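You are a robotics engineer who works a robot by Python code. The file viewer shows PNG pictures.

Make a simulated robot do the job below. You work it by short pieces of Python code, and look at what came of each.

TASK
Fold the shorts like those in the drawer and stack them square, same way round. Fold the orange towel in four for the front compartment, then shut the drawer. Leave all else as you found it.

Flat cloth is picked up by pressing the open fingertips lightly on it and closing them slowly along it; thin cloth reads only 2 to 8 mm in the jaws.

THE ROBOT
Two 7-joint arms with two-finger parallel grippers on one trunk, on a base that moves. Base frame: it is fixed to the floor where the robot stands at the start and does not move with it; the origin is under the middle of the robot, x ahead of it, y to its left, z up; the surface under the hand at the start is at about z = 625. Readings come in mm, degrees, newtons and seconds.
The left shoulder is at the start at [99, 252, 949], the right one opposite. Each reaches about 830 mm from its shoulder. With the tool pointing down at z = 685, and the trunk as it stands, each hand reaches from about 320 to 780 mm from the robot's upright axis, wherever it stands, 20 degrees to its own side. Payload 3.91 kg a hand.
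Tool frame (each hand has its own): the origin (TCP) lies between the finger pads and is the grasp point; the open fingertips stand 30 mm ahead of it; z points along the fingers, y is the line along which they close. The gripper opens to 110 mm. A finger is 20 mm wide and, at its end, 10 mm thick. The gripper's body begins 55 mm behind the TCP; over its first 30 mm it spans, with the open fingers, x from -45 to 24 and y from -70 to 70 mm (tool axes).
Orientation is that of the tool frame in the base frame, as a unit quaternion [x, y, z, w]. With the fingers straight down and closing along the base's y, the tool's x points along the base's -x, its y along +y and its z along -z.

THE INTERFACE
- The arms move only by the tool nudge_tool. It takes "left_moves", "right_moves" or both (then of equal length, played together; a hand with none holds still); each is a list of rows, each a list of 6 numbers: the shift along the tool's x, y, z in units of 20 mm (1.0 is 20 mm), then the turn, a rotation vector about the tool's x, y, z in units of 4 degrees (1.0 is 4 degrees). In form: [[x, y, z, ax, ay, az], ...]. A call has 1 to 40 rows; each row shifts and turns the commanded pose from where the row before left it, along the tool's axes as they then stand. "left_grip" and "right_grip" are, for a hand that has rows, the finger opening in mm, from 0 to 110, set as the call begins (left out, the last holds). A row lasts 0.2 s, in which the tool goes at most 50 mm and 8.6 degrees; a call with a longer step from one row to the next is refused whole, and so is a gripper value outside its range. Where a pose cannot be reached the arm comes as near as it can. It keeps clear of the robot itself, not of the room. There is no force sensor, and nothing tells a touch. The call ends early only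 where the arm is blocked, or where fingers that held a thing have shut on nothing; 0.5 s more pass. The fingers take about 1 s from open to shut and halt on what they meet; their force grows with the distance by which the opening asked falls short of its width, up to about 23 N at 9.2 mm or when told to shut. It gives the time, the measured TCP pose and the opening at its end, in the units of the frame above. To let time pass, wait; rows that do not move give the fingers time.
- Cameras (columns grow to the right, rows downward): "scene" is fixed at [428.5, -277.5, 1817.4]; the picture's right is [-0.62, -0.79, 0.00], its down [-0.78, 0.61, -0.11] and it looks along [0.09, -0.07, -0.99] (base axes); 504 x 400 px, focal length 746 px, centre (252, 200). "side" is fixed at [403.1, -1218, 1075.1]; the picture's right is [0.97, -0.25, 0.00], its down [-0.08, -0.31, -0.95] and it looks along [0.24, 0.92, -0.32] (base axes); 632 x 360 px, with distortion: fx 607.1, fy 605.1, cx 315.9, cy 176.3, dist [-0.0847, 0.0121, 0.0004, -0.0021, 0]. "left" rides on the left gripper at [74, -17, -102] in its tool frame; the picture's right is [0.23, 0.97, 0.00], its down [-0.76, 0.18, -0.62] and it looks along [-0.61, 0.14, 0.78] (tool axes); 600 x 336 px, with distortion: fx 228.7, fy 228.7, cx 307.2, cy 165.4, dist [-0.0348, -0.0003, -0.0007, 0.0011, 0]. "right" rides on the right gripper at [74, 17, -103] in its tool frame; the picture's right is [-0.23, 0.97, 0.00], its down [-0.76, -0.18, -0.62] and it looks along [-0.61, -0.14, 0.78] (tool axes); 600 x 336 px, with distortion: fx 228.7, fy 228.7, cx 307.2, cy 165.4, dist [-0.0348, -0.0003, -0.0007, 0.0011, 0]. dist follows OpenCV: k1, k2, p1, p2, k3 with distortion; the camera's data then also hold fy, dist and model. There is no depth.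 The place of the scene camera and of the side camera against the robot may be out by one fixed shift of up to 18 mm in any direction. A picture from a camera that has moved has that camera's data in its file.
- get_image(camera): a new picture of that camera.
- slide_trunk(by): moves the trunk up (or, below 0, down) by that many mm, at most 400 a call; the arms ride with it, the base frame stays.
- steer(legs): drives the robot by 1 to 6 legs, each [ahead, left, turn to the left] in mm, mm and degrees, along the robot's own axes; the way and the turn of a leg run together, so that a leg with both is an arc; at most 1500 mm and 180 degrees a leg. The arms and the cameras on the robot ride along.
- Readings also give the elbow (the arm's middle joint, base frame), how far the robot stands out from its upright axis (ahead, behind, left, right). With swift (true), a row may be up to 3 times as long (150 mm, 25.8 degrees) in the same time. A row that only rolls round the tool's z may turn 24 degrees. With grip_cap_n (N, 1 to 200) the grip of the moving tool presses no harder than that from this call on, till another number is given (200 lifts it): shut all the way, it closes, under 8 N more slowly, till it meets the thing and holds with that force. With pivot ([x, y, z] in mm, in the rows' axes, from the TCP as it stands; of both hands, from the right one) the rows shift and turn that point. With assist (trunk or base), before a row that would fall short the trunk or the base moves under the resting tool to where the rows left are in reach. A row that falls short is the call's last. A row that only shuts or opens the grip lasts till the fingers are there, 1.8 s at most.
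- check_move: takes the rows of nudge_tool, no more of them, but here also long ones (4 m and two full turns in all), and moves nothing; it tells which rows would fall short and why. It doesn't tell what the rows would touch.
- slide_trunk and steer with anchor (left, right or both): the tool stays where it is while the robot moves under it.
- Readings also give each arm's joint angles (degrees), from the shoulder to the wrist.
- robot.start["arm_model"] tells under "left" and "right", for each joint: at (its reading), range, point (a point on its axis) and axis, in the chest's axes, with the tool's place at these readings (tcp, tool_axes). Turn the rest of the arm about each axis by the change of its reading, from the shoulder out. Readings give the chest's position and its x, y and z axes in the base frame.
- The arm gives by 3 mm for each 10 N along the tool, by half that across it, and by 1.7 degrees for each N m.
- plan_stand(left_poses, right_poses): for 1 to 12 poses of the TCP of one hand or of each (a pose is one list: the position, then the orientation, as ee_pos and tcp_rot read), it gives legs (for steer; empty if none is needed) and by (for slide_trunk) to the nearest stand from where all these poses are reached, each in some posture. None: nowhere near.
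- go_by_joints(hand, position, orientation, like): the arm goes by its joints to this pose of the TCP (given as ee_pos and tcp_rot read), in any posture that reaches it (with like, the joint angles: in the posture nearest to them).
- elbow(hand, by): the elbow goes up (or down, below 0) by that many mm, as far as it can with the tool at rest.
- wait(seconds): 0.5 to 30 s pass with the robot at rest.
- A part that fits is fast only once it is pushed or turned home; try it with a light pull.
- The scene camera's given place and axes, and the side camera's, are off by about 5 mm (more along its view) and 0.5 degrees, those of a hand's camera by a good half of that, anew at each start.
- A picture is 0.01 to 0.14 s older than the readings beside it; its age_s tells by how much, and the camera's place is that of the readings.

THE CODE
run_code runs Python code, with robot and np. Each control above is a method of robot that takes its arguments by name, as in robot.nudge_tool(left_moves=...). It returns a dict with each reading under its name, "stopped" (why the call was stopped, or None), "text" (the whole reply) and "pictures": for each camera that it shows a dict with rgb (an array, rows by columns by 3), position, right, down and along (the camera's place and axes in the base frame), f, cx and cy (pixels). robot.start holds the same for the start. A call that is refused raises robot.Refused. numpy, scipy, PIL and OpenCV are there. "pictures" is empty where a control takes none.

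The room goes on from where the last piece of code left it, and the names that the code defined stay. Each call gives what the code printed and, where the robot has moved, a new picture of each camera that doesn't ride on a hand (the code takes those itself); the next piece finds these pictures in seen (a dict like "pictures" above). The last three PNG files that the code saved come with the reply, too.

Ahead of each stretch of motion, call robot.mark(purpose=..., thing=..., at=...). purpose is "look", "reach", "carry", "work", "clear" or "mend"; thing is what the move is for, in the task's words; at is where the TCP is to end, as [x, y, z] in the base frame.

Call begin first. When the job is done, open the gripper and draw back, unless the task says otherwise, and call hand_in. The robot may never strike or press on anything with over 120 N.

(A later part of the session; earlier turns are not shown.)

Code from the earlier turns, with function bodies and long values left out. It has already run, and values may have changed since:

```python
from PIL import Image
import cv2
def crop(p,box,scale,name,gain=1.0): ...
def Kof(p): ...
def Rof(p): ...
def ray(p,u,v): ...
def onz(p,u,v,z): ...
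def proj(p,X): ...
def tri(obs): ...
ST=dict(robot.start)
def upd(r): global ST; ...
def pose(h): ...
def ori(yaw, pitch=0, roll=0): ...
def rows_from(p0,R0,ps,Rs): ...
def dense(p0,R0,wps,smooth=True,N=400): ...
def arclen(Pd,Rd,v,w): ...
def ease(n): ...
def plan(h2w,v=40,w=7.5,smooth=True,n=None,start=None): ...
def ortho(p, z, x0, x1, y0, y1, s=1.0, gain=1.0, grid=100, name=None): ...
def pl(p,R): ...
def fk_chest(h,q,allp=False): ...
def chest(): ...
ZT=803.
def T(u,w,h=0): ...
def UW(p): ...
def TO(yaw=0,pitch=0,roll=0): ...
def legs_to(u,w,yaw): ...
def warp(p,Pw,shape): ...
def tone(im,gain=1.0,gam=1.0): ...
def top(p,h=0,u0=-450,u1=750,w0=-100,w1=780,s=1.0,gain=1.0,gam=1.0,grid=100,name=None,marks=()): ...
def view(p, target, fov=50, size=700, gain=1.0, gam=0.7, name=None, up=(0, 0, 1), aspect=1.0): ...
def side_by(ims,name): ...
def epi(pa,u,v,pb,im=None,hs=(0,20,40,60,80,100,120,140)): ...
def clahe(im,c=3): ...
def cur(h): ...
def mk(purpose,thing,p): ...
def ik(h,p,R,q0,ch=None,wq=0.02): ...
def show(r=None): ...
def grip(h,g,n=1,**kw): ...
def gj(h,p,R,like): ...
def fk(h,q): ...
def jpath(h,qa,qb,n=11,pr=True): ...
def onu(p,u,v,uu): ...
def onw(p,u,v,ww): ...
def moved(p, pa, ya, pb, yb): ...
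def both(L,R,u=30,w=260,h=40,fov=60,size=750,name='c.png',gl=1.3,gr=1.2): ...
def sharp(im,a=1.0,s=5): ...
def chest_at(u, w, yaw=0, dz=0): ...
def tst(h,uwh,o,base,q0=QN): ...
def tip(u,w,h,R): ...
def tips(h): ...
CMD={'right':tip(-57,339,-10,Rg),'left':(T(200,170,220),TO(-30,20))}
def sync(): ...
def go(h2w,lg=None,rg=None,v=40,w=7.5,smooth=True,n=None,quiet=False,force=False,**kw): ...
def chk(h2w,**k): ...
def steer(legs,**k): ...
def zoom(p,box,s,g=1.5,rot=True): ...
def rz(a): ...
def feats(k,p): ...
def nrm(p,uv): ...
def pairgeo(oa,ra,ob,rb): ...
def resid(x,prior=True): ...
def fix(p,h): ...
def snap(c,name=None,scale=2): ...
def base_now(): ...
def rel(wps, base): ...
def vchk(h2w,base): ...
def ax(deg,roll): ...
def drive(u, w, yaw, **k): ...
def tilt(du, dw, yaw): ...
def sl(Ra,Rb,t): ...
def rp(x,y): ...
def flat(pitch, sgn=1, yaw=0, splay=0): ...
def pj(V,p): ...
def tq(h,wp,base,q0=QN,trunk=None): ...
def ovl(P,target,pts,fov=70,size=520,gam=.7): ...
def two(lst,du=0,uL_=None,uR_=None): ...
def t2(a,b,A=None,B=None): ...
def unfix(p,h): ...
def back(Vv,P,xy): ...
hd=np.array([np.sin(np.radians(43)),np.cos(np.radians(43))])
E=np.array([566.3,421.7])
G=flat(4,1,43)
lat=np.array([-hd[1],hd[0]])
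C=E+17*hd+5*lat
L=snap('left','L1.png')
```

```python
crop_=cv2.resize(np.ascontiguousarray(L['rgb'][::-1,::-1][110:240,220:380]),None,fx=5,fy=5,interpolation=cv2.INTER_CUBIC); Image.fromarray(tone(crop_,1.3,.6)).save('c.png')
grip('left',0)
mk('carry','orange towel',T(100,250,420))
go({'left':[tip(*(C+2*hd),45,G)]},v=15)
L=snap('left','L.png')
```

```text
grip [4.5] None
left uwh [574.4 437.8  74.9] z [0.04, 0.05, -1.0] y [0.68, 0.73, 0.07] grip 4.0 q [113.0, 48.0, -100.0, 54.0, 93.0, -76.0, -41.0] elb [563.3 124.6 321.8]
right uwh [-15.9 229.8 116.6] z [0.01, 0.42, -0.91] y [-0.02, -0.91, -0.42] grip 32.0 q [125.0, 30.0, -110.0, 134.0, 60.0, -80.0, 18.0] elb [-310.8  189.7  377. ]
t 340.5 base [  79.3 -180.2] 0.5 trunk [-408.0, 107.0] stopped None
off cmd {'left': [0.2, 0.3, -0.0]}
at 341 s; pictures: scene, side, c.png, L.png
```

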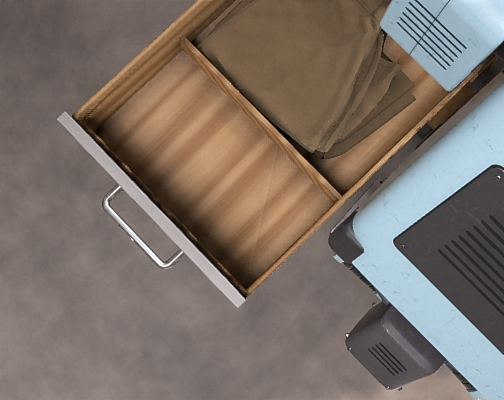

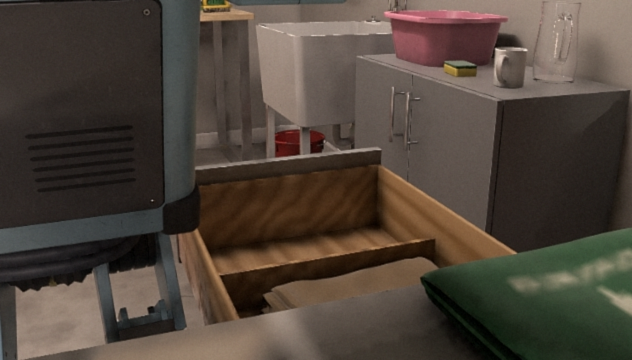

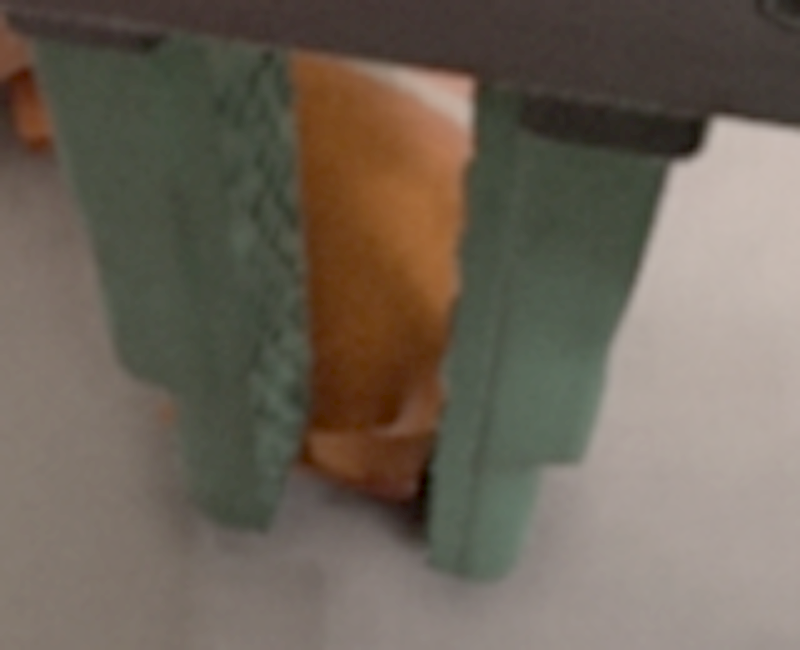

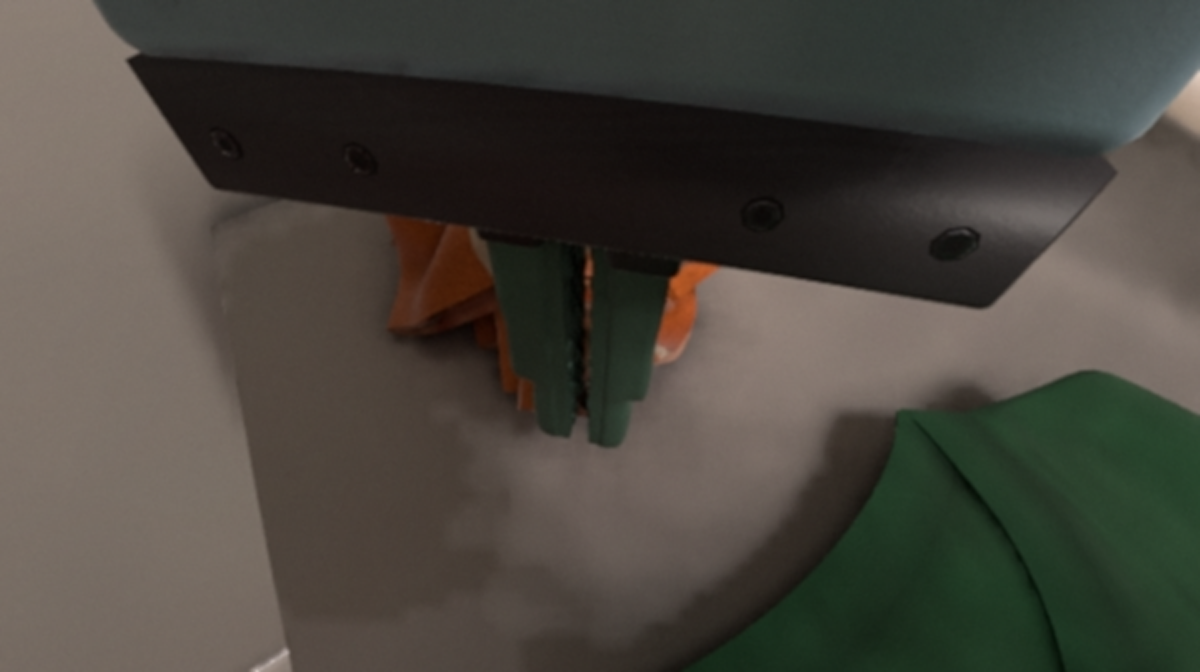

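```python
wps={'left':[tip(550,445,190,flat(20,1,30)),tip(440,440,350,flat(38,1,10)),tip(300,400,450,flat(50,1,-10)),tip(170,350,480,flat(55,1,-22))],
     'right':[tip(-110,210,190,flat(55,-1,15)),tip(-130,190,260,flat(78,-1,25))]}
r=chk(wps,v=36)
```

```text
20 rows: right hand would fall short: row 4, 5, 6, 7, 8, 9, 10, 11, 12, 13, 14, 15, 16, 17, 18, 19 (row 4: joint 4 at its end (1 is at the shoulder); short by 7.0 mm and 1.0 degrees; the last pose is in reach with the trunk moved by -400.0 mm; with assist the robot looks for a place from which the rows are in reach)
at 341 s; pictures: scene, side
```

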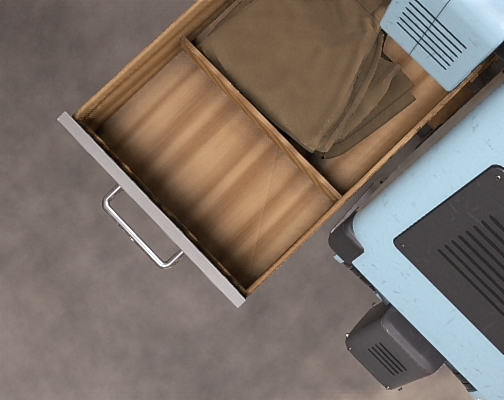

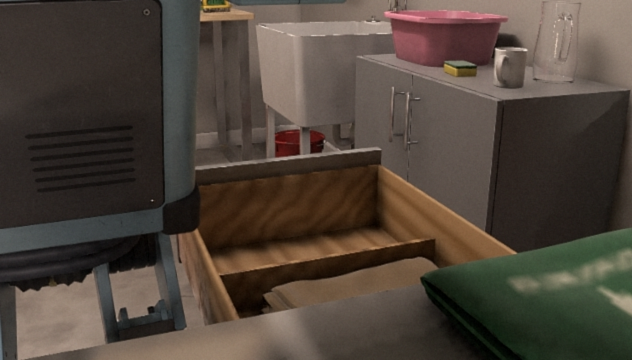

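```python
wl=wps['left']
RO=TO(72,62)
wps={'left':wl,'right':[tip(-80,290,150,sl(CMD['right'][1],RO,.5)),tip(-110,300,205,RO)]}
r=chk(wps,v=36)
if 'short' not in r['text']:
    go(wps,v=36,rg=100)
    L=snap('left','L.png'); R_=snap('right','R.png')
```

```text
20 rows: every row is in reach
left uwh [179.  327.2 496.5] z [-0.31, 0.76, -0.57] y [-0.22, 0.53, 0.82] grip 4.0 q [151.0, 39.0, -82.0, 112.0, 82.0, -75.0, -33.0] elb [519.6 109.  503. ]
right uwh [-135.1  291.9  218.9] z [0.84, 0.28, -0.47] y [0.31, -0.95, -0.0] grip 100.0 q [111.0, 76.0, -90.0, 120.0, 131.0, -36.0, -52.0] elb [-486.5   -1.   331.9]
t 345.0 base [  79.2 -180.2] 0.5 trunk [-408.0, 107.0] stopped None
off cmd {'left': [-0.3, -0.1, -0.7], 'right': [0.1, 0.1, -0.2]}
at 345 s; pictures: scene, side, L.png, R.png
```

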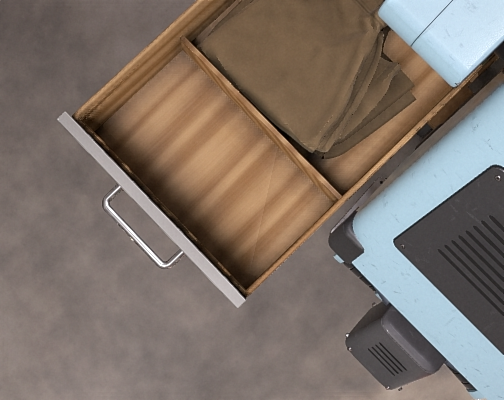

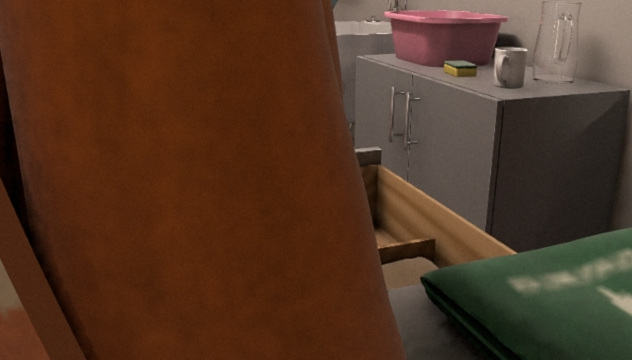

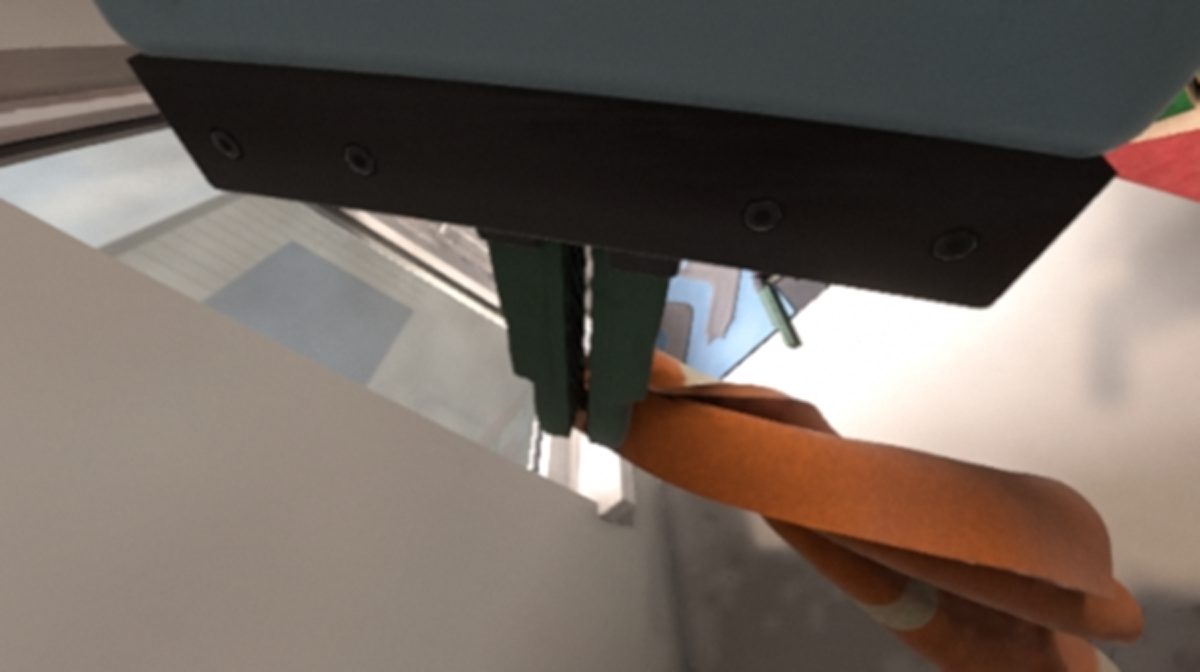

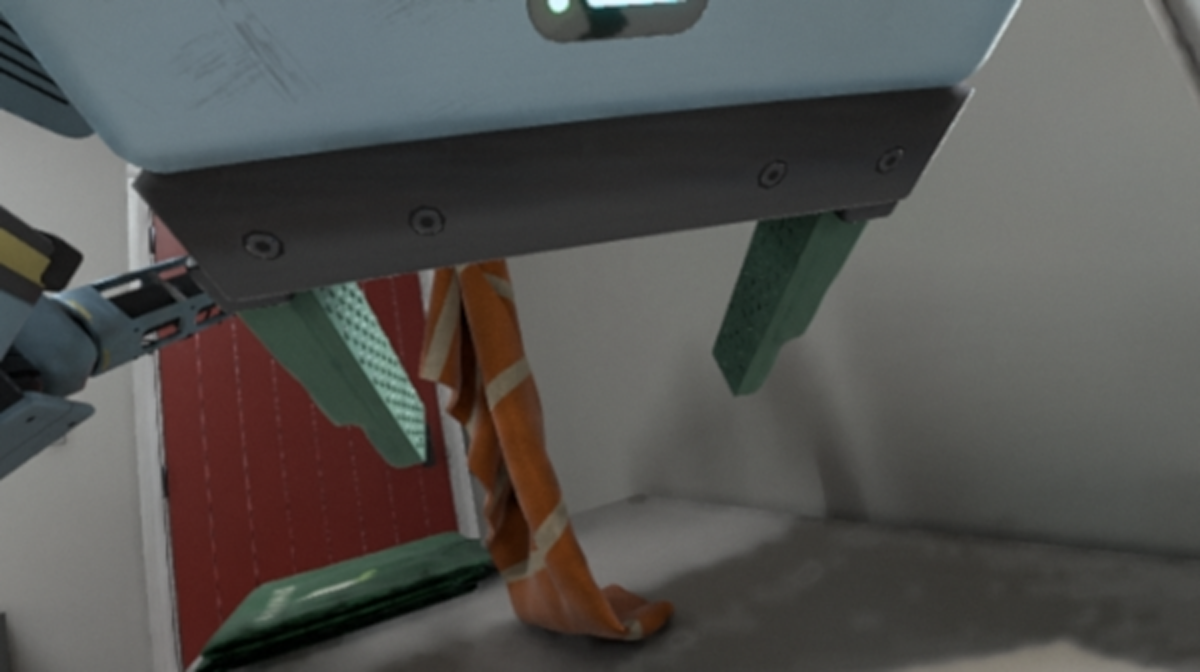

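```python
VR=view(R_,T(170,350,185),fov=56,size=1000,gam=.7,gain=1.2,aspect=.7)
VL=view(L,T(170,350,250),fov=70,size=1000,gam=.7,gain=1.2,aspect=.7)
Image.fromarray(np.hstack([sharp(VR['rgb']),VL['rgb']])).save('v.png')
Sd=snap('side'); Image.fromarray(tone(cv2.resize(Sd['rgb'],None,fx=1.5,fy=1.5),1.3,.6)).save('Sd.png')
print(UW(np.array(R_['position'])),UW(np.array(L['position'])))
```

```text
[-249.8  235.3  202.3] [282.7 268.3 541. ]
at 348 s; pictures: v.png, Sd.png
```

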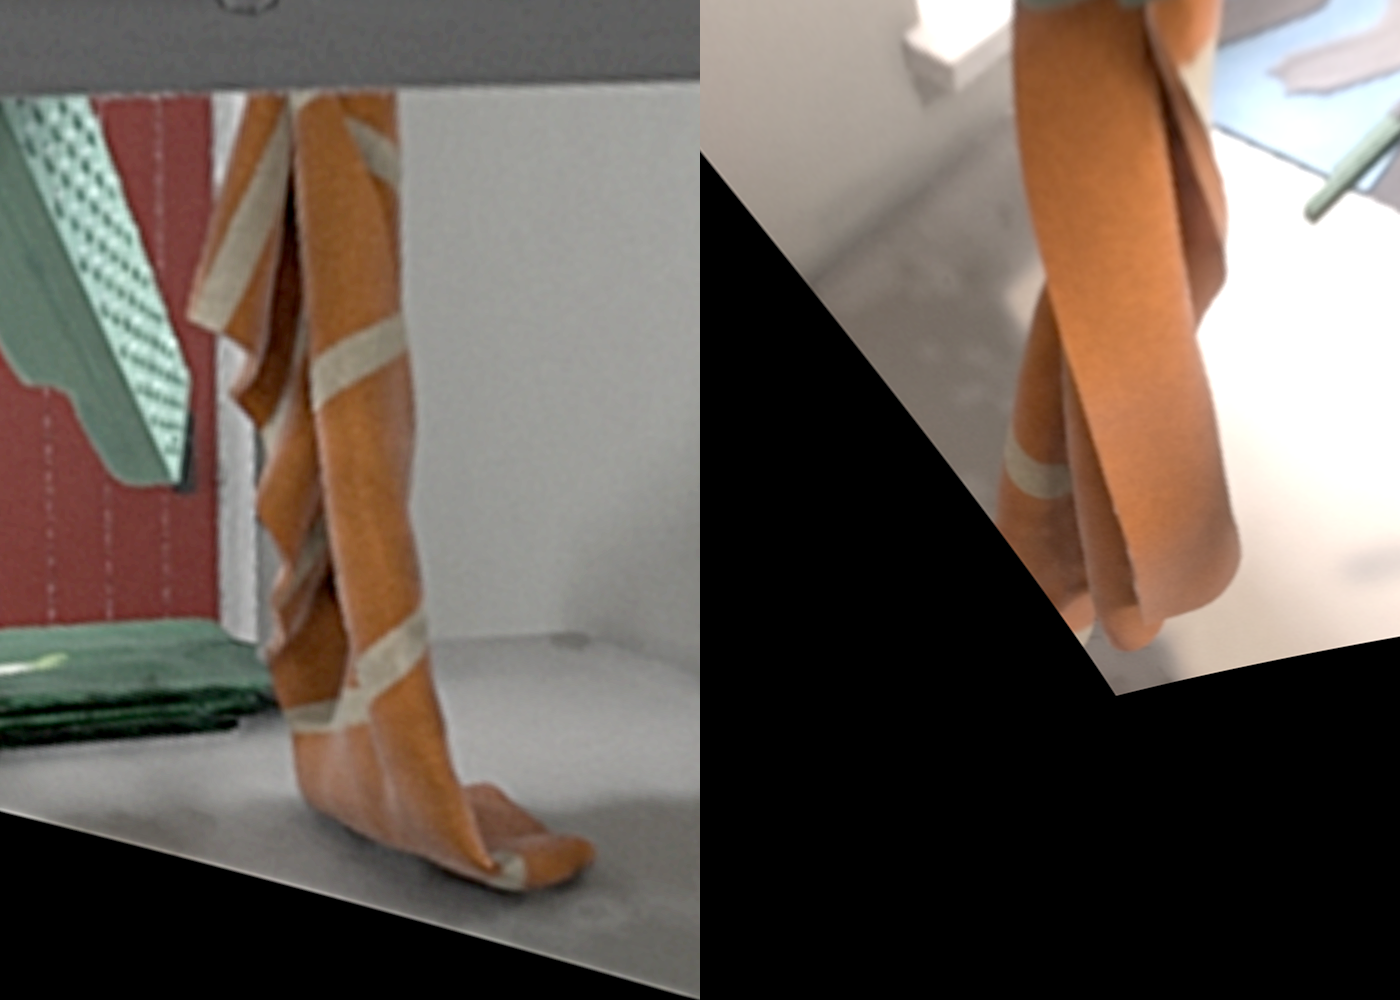

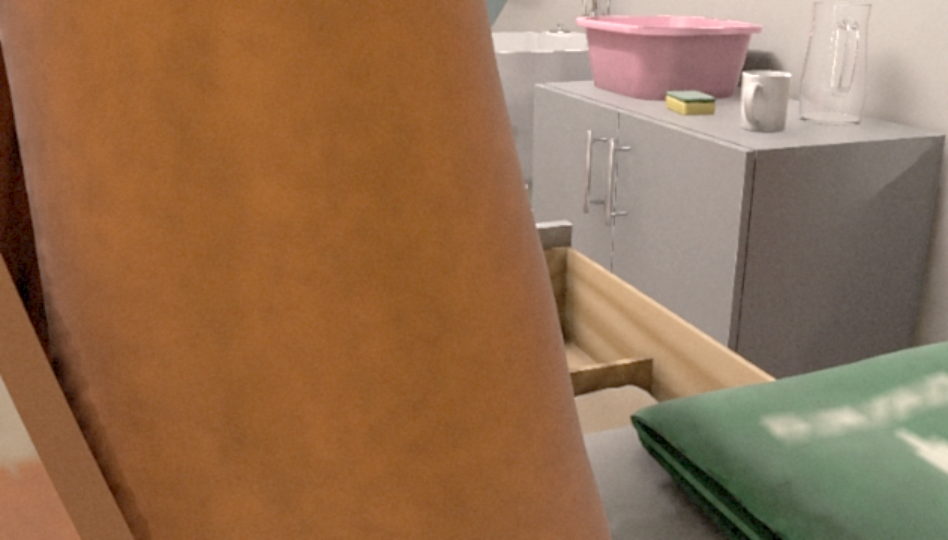

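```python
for hh in (245,260,275):
    print(hh,np.round(UW(onz(VL,443,622,ZT+hh))),np.round(UW(onz(VL,540,560,ZT+hh))))
print(tri([(VL,538,555),(VR,190,318)]))
b=base_now(); qL=np.array(ST['left_joint angles'])
for (p,o) in [((150,280,615),(-75,70)),((150,280,615),(-60,70)),((150,280,615),(-45,75)),((170,300,615),(-60,60)),((170,300,300),(-60,55)),((170,300,30),(-45,50))]:
    for q7 in (150,-150):
        q0=qL.copy(); q0[6]=q7
        tq('left',tip(*p,TO(*o)*rz(180)),b,q0)
```

```text
245 [191. 286. 245.] [143. 266. 245.]
260 [196. 285. 260.] [150. 266. 260.]
275 [201. 284. 275.] [157. 266. 275.]
(array([  375.6, -1050.1,  1065.4]), [3.5, 3.5])
left [177. 273. 625.] (np.float64(79.21761541739043), np.float64(-180.21714515434545), 0.5) err 0.0 [145.0, 43.0, -66.0, 91.0, 131.0, -61.0, 170.0] [539.0, 103.0, 480.0]
left [177. 273. 625.] (np.float64(79.21761541739043), np.float64(-180.21714515434545), 0.5) err 16.3 [119.0, 15.0, -13.0, 94.0, 90.0, -97.0, -170.0] [413.0, 201.0, 387.0]
left [174. 266. 625.] (np.float64(79.21761541739043), np.float64(-180.21714515434545), 0.5) err 20.0 [168.0, 47.0, -96.0, 97.0, 141.0, -46.0, 170.0] [555.0, 35.0, 537.0]
left [174. 266. 625.] (np.float64(79.21761541739043), np.float64(-180.21714515434545), 0.5) err 0.0 [143.0, 42.0, -59.0, 100.0, 109.0, -63.0, -165.0] [539.0, 105.0, 476.0]
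left [170. 260. 623.] (np.float64(79.21761541739043), np.float64(-180.21714515434545), 0.5) err 68.3 [168.0, 49.0, -98.0, 102.0, 138.0, -36.0, 170.0] [567.0, 28.0, 527.0]
left [170. 260. 623.] (np.float64(79.21761541739043), np.float64(-180.21714515434545), 0.5) err 0.0 [151.0, 45.0, -67.0, 110.0, 91.0, -59.0, -141.0] [549.0, 81.0, 496.0]
left [192. 287. 630.] (np.float64(79.21761541739043), np.float64(-180.21714515434545), 0.5) err 12.2 [168.0, 42.0, -95.0, 86.0, 139.0, -61.0, 170.0] [532.0, 46.0, 552.0]
left [192. 287. 630.] (np.float64(79.21761541739043), np.float64(-180.21714515434545), 0.5) err 0.0 [138.0, 33.0, -47.0, 88.0, 104.0, -84.0, -170.0] [498.0, 139.0, 471.0]
left [191. 288. 317.] (np.float64(79.21761541739043), np.float64(-180.21714515434545), 0.5) err 6.0 [168.0, 48.0, -136.0, 126.0, 125.0, -16.0, 170.0] [567.0, 41.0, 515.0]
left [191. 288. 317.] (np.float64(79.21761541739043), np.float64(-180.21714515434545), 0.5) err 0.0 [126.0, 58.0, -85.0, 127.0, 91.0, -44.0, -166.0] [600.0, 76.0, 378.0]
left [186. 284.  49.] (np.float64(79.21761541739043), np.float64(-180.21714515434545), 0.5) err 0.0 [33.0, 19.0, -22.0, 125.0, 33.0, -73.0, 170.0] [431.0, -54.0, 29.0]
left [186. 284.  49.] (np.float64(79.21761541739043), np.float64(-180.21714515434545), 0.5) err 0.0 [89.0, 51.0, -92.0, 125.0, 25.0, -41.0, -130.0] [575.0, 82.0, 234.0]
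at 348 s; pictures: none, as the robot has not moved
```

```python
def RV(psi,az,tl):
    # tool with its camera side toward heading psi when upright, then leant by tl so that the fingers point toward heading az
    return TO(az,tl)*TO(az,0).inv()*TO(psi-180,0)
print(np.degrees((RV(68,-22,55).inv()*CMD['left'][1]).magnitude()))
for tl in (45,55,65):
    wl=[tip(165,335,545,RV(115,-22,tl)),tip(160,320,590,RV(165,-22,tl)),tip(155,310,605,RV(215,-22,tl))]
    chk({'left':wl},v=30,w=8)
    tq('left',wl[-1],b,[150,40,-80,100,90,-80,100])
```

```text
2.1243934301753087e-14
20 rows: every row is in reach
left [163. 290. 626.] (np.float64(79.21761541739043), np.float64(-180.21714515434545), 0.5) err 0.0 [163.0, 25.0, -76.0, 82.0, 100.0, -93.0, 100.0] [447.0, 90.0, 574.0]
20 rows: every row is in reach
left [164. 287. 622.] (np.float64(79.21761541739043), np.float64(-180.21714515434545), 0.5) err 0.0 [162.0, 30.0, -75.0, 93.0, 93.0, -85.0, 106.0] [475.0, 85.0, 563.0]
20 rows: every row is in reach
left [165. 285. 618.] (np.float64(79.21761541739043), np.float64(-180.21714515434545), 0.5) err 0.0 [160.0, 34.0, -75.0, 103.0, 84.0, -79.0, 113.0] [497.0, 83.0, 549.0]
at 348 s; pictures: scene, side
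```

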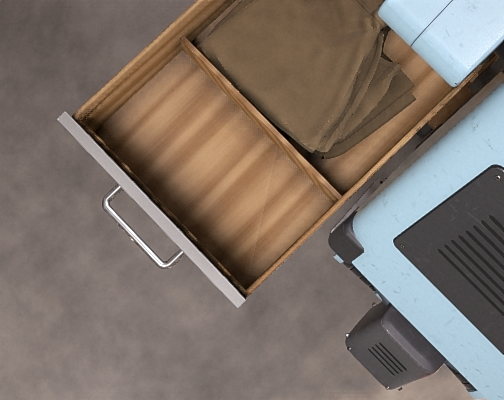

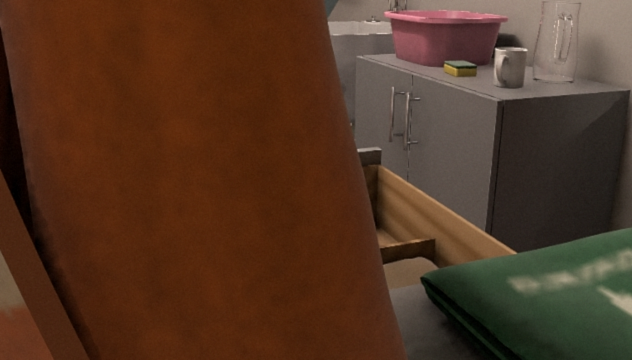

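```python
wl=[tip(165,340,560,RV(85,-22,48)),tip(160,330,605,RV(150,-22,45)),tip(155,325,612,RV(220,-22,45))]
wps={'left':wl,'right':[tip(-75,290,340,TO(64,68))]}
r=chk(wps,v=30,w=8)
mk('work','orange towel',wl[-1][0])
go(wps,v=30,w=8)
upd(robot.wait(seconds=0.8))
L=snap('left','L.png'); R_=snap('right','R.png')
```

```text
22 rows: every row is in reach
left uwh [162.6 305.3 633. ] z [-0.27, 0.65, -0.71] y [0.67, -0.4, -0.63] grip 4.0 q [160.0, 23.0, -72.0, 79.0, 96.0, -95.0, 104.0] elb [437.8 105.7 569. ]
right uwh [-99.6 277.7 351.4] z [0.83, 0.41, -0.37] y [0.44, -0.9, 0.0] grip 100.0 q [129.0, 76.0, -88.0, 128.0, 119.0, -32.0, -19.0] elb [-485.4   -1.1  367.9]
t 352.9 base [  79.2 -180.2] 0.5 trunk [-408.0, 107.0] stopped None
off cmd {'left': [-0.4, -0.0, -0.2], 'right': [0.4, -0.1, 0.2]}
at 354 s; pictures: scene, side, L.png, R.png
```

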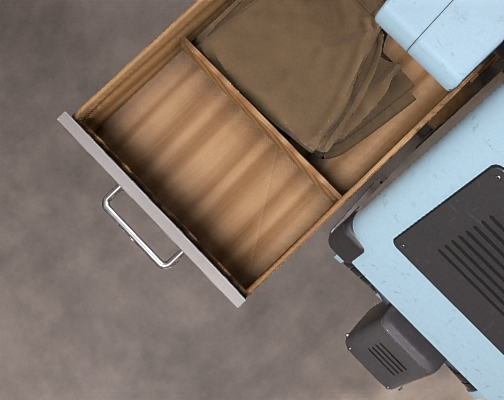

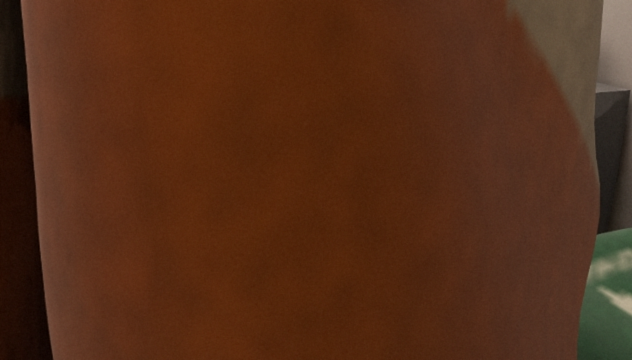

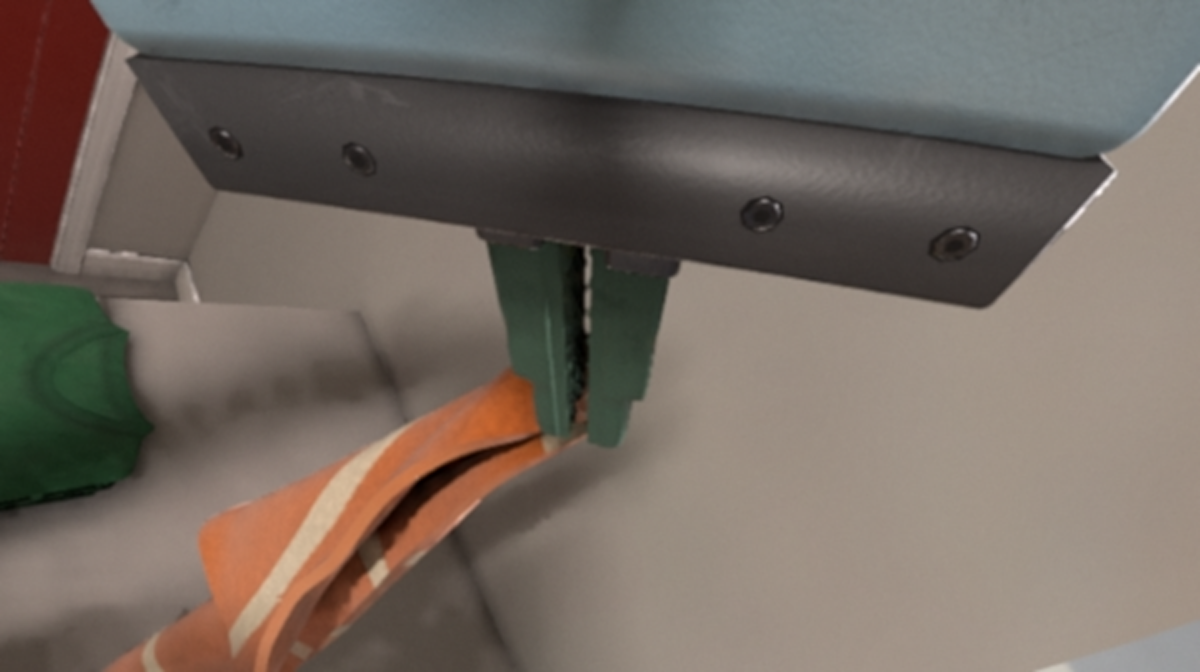

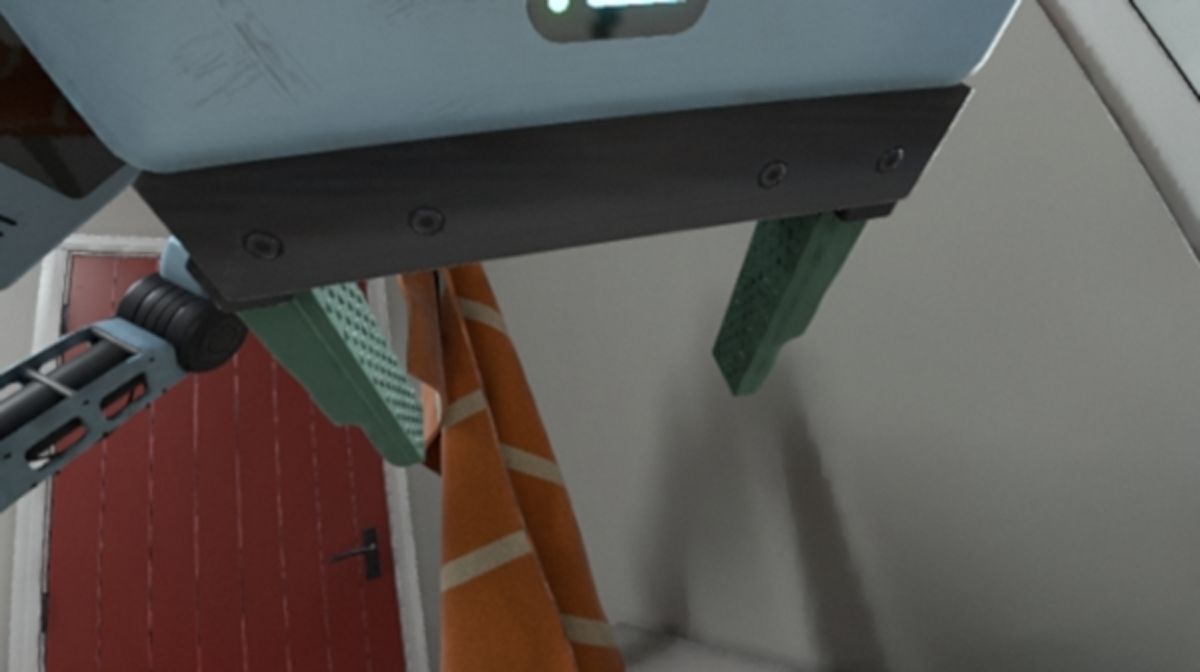

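```python
VR=view(R_,T(155,300,390),fov=56,size=1000,gam=.7,gain=1.2,aspect=.7)
VL=view(L,T(155,300,420),fov=70,size=1000,gam=.8,gain=1.1,aspect=.7)
Image.fromarray(np.hstack([sharp(VR['rgb']),VL['rgb']])).save('v.png')
print(UW(np.array(R_['position'])),UW(np.array(L['position'])))
```

```text
[-203.5  207.1  320.7] [128.  197.9 691.6]
at 354 s; pictures: v.png
```

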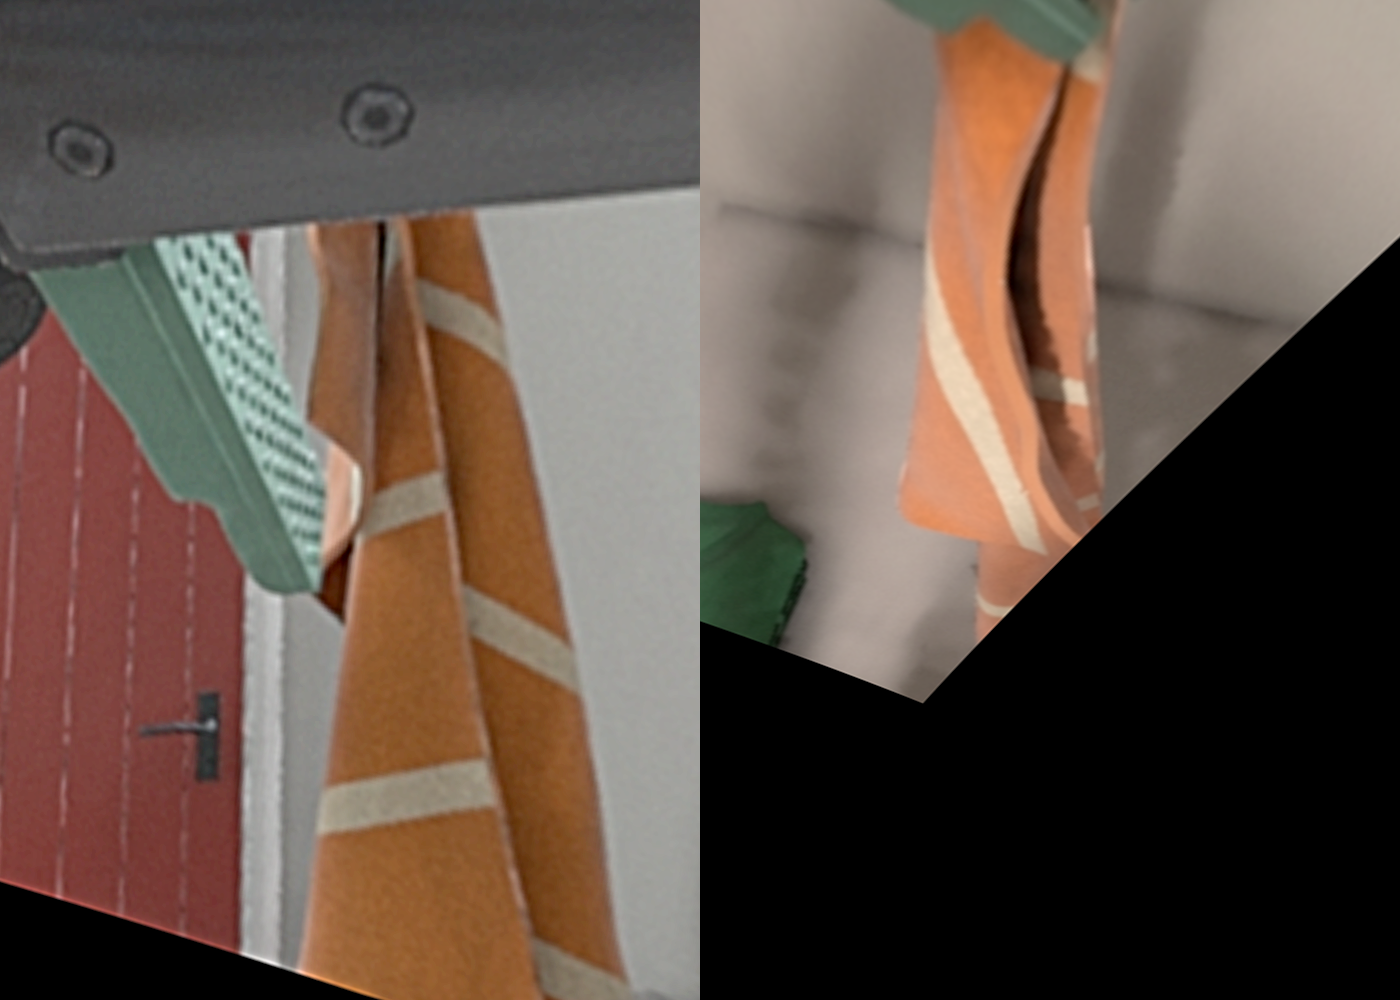

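```python
for nm,xy in dict(fold=(203,515),stripe=(340,550),edge=(380,542),edge2=(335,440),edge3=(307,280)).items():
    print(nm,[np.round(UW(onz(VL,*xy,ZT+hh))).tolist() for hh in (370,390,410,450)])
for nm,xy in dict(a=(310,428),b=(358,465),c=(355,520),d=(325,562),e=(318,595),f=(345,622),g=(312,228),h=(380,230)).items():
    print(nm,[np.round(onu(VR,*xy,uu)).tolist() for uu in (110,150,190)])
VR2=view(R_,T(150,270,400),fov=24,size=800,gam=.7,gain=1.2,aspect=.9)
VL2=view(L,T(150,270,400),fov=36,size=800,gam=.8,gain=1.1,aspect=.9)
Image.fromarray(np.hstack([sharp(VR2['rgb']),sharp(VL2['rgb'])])).save('v.png')
```

```text
fold [[226.0, 293.0, 370.0], [220.0, 287.0, 390.0], [214.0, 281.0, 410.0], [202.0, 270.0, 450.0]]
stripe [[158.0, 293.0, 370.0], [156.0, 287.0, 390.0], [154.0, 281.0, 410.0], [151.0, 269.0, 450.0]]
edge [[141.0, 302.0, 370.0], [140.0, 295.0, 390.0], [139.0, 289.0, 410.0], [138.0, 276.0, 450.0]]
edge2 [[175.0, 348.0, 370.0], [173.0, 339.0, 390.0], [170.0, 329.0, 410.0], [164.0, 311.0, 450.0]]
edge3 [[216.0, 438.0, 370.0], [211.0, 423.0, 390.0], [205.0, 408.0, 410.0], [194.0, 378.0, 450.0]]
a [[110.0, 274.0, 406.0], [150.0, 282.0, 417.0], [190.0, 291.0, 428.0]]
b [[110.0, 291.0, 394.0], [150.0, 302.0, 403.0], [190.0, 313.0, 413.0]]
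c [[110.0, 290.0, 374.0], [150.0, 301.0, 381.0], [190.0, 311.0, 388.0]]
d [[110.0, 279.0, 359.0], [150.0, 289.0, 364.0], [190.0, 298.0, 369.0]]
e [[110.0, 277.0, 348.0], [150.0, 286.0, 351.0], [190.0, 295.0, 355.0]]
f [[110.0, 287.0, 339.0], [150.0, 297.0, 341.0], [190.0, 307.0, 343.0]]
g [[110.0, 274.0, 482.0], [150.0, 282.0, 503.0], [190.0, 291.0, 523.0]]
h [[110.0, 300.0, 484.0], [150.0, 312.0, 505.0], [190.0, 324.0, 526.0]]
at 354 s; pictures: v.png
```

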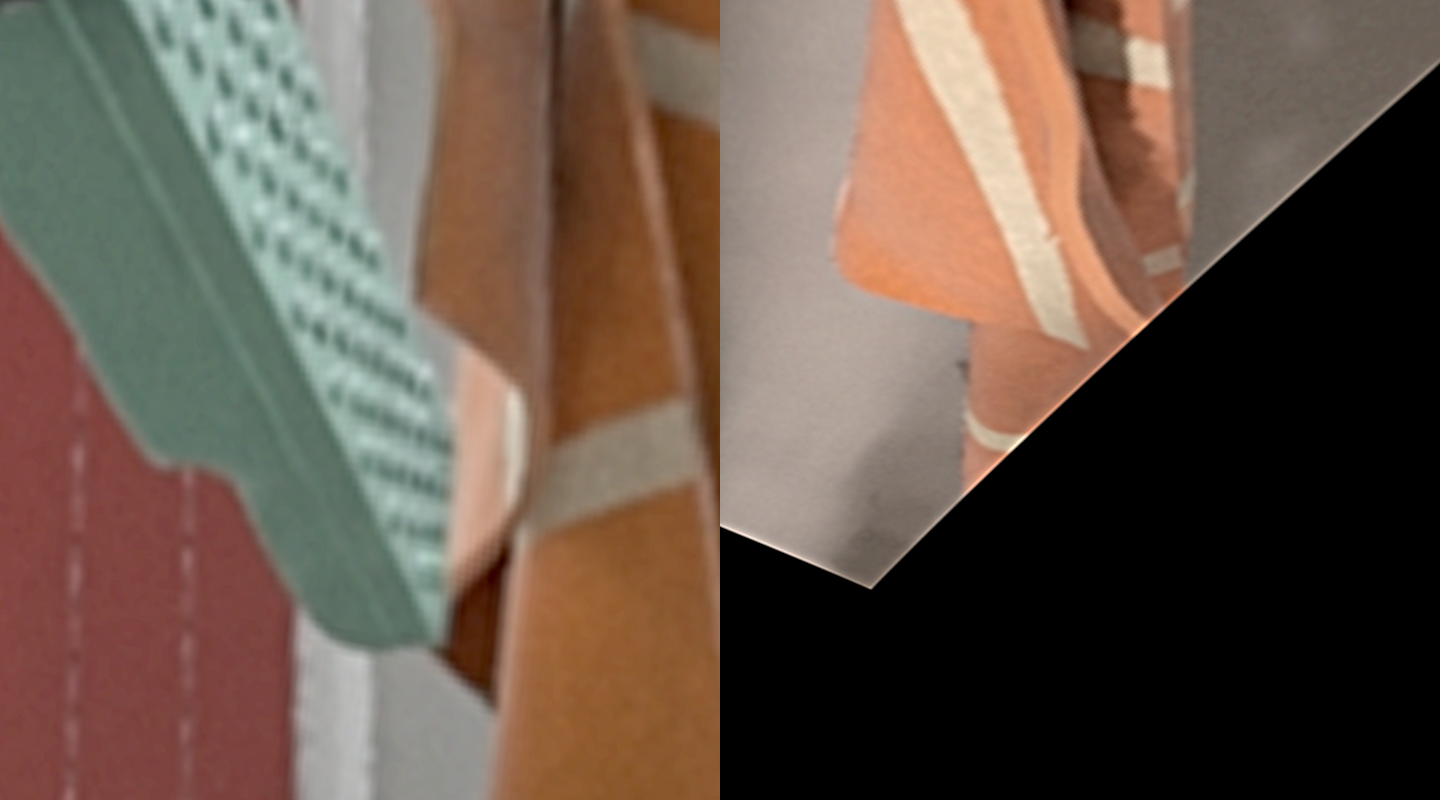

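```python
Bc=np.array([138,279,413.]); 
for yw,pt in [(42,72),(48,72),(48,62)]:
    G=TO(yw,pt); z=np.array([np.sin(np.radians(yw))*np.sin(np.radians(pt)),np.cos(np.radians(yw))*np.sin(np.radians(pt)),-np.cos(np.radians(pt))])
    tgt=Bc+np.array([0,0,18])+25*z; pre=tgt-85*z
    r=chk({'right':[tip(*pre,G),tip(*tgt,G)]})
    if 'short' not in r['text']: break
print(yw,pt,pre,tgt)
mk('reach','orange towel',tip(*tgt,G)[0])
go({'right':[tip(*pre,G)]},rg=70)
R_=snap('right','R.png'); L=snap('left','L.png')
```

```text
10 rows: every row is in reach
42 72 [ 99.8 236.6 449.5] [153.9 296.7 423.3]
left uwh [162.7 305.3 633.2] z [-0.27, 0.65, -0.71] y [0.67, -0.4, -0.63] grip 4.0 q [160.0, 23.0, -72.0, 79.0, 96.0, -95.0, 103.0] elb [437.7 105.8 568.1]
right uwh [ 81.4 214.4 458.8] z [0.64, 0.71, -0.31] y [0.74, -0.67, 0.0] grip 70.0 q [152.0, 37.0, -83.0, 137.0, 60.0, -60.0, 82.0] elb [-345.6  117.7  509.1]
t 358.7 base [  79.3 -180.2] 0.5 trunk [-408.0, 107.0] stopped None
off cmd {'right': [0.7, -1.0, -0.0]}
at 359 s; pictures: scene, side, R.png, L.png
```

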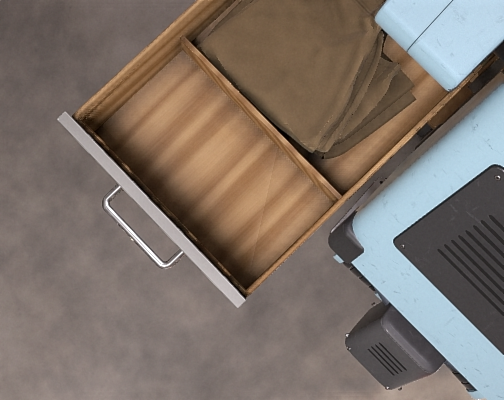

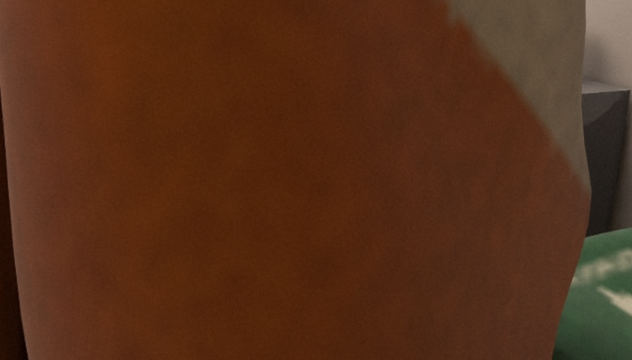

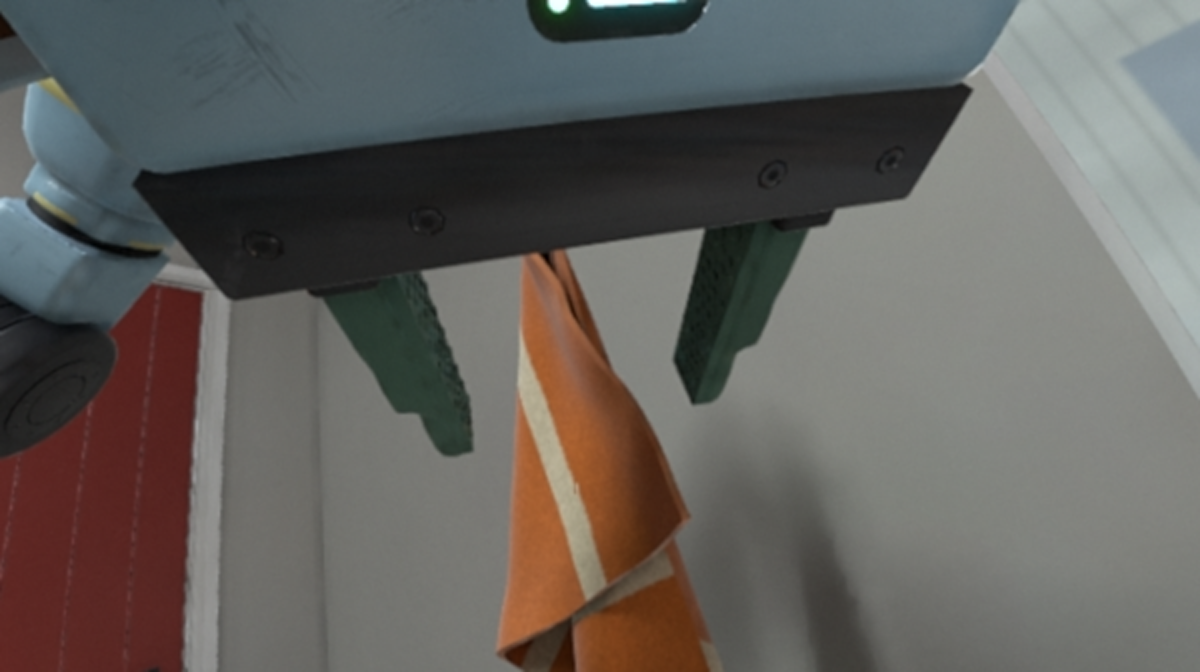

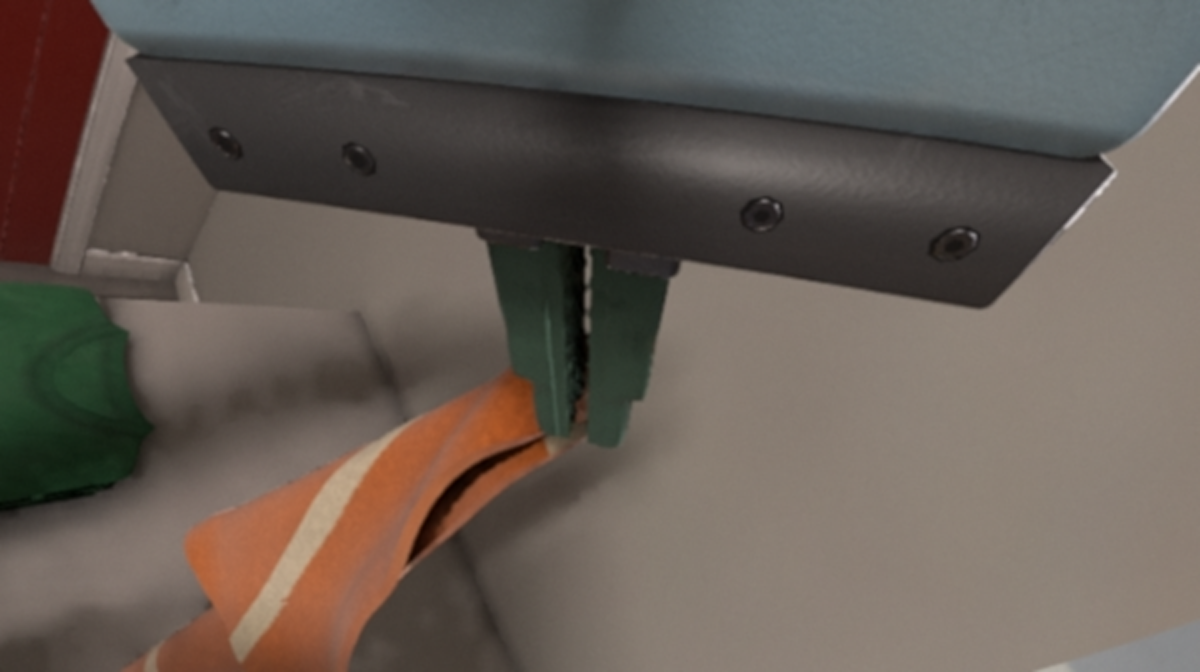

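```python
import time
ims=[]
for i in range(4):
    R_=snap('right'); L=snap('left')
    a=view(R_,T(155,300,440),fov=60,size=450,gam=.7,gain=1.2,aspect=.7)['rgb']; c=view(L,T(155,300,440),fov=60,size=450,gam=.8,aspect=.7)['rgb']
    ims.append(np.vstack([a,c])); time.sleep(0.5)
Image.fromarray(np.hstack(ims)).save('v.png')
```

```text
at 360 s; pictures: v.png
```

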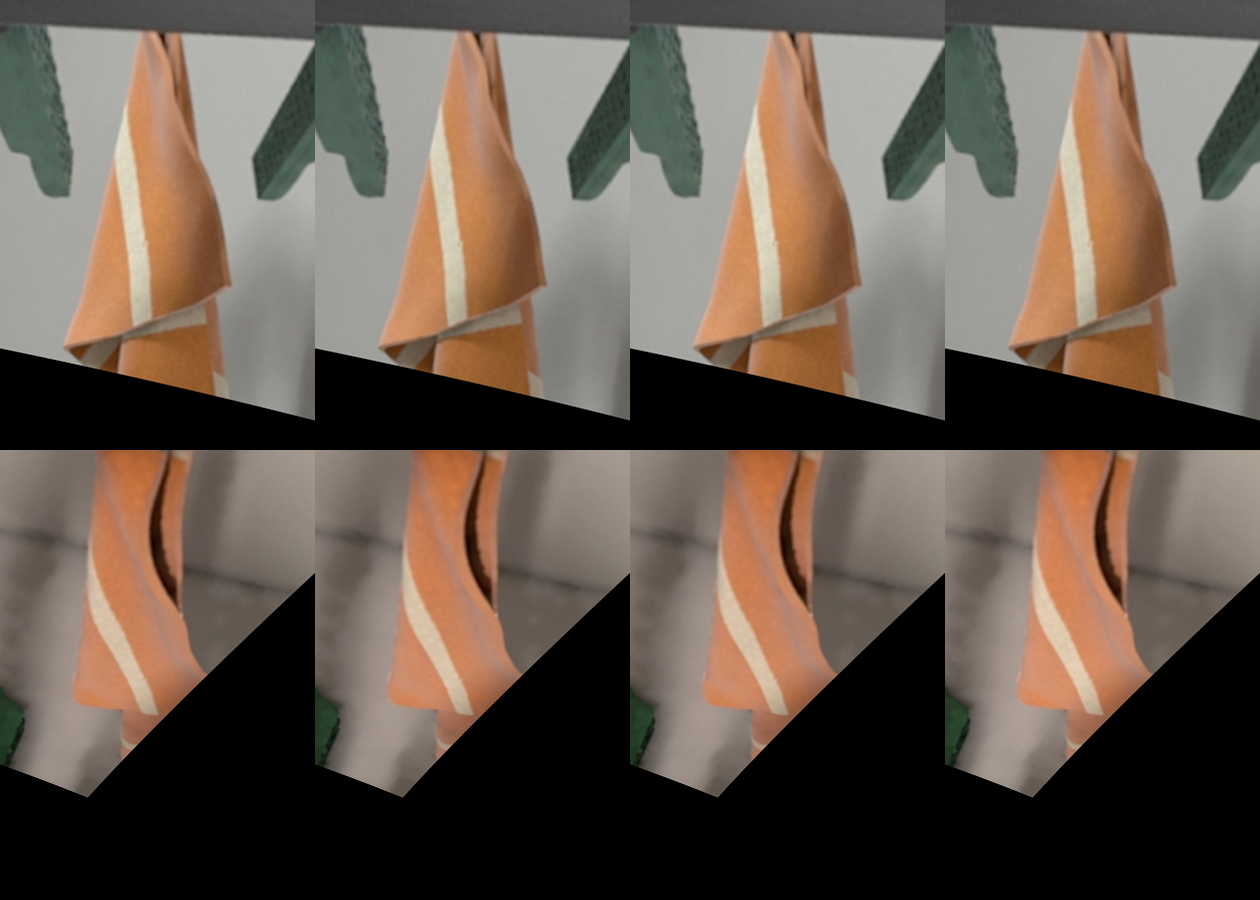

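```python
VR=view(R_,T(155,290,430),fov=44,size=900,gam=.7,gain=1.2,aspect=.8)
VL=view(L,T(155,290,430),fov=44,size=900,gam=.8,gain=1.1,aspect=.8)
Image.fromarray(np.hstack([sharp(VR['rgb']),sharp(VL['rgb'])])).save('v.png')
print(UW(np.array(R_['position'])),UW(np.array(L['position'])))
```

```text
[ 13.  112.3 419.5] [128.  197.8 691.6]
at 360 s; pictures: v.png
```

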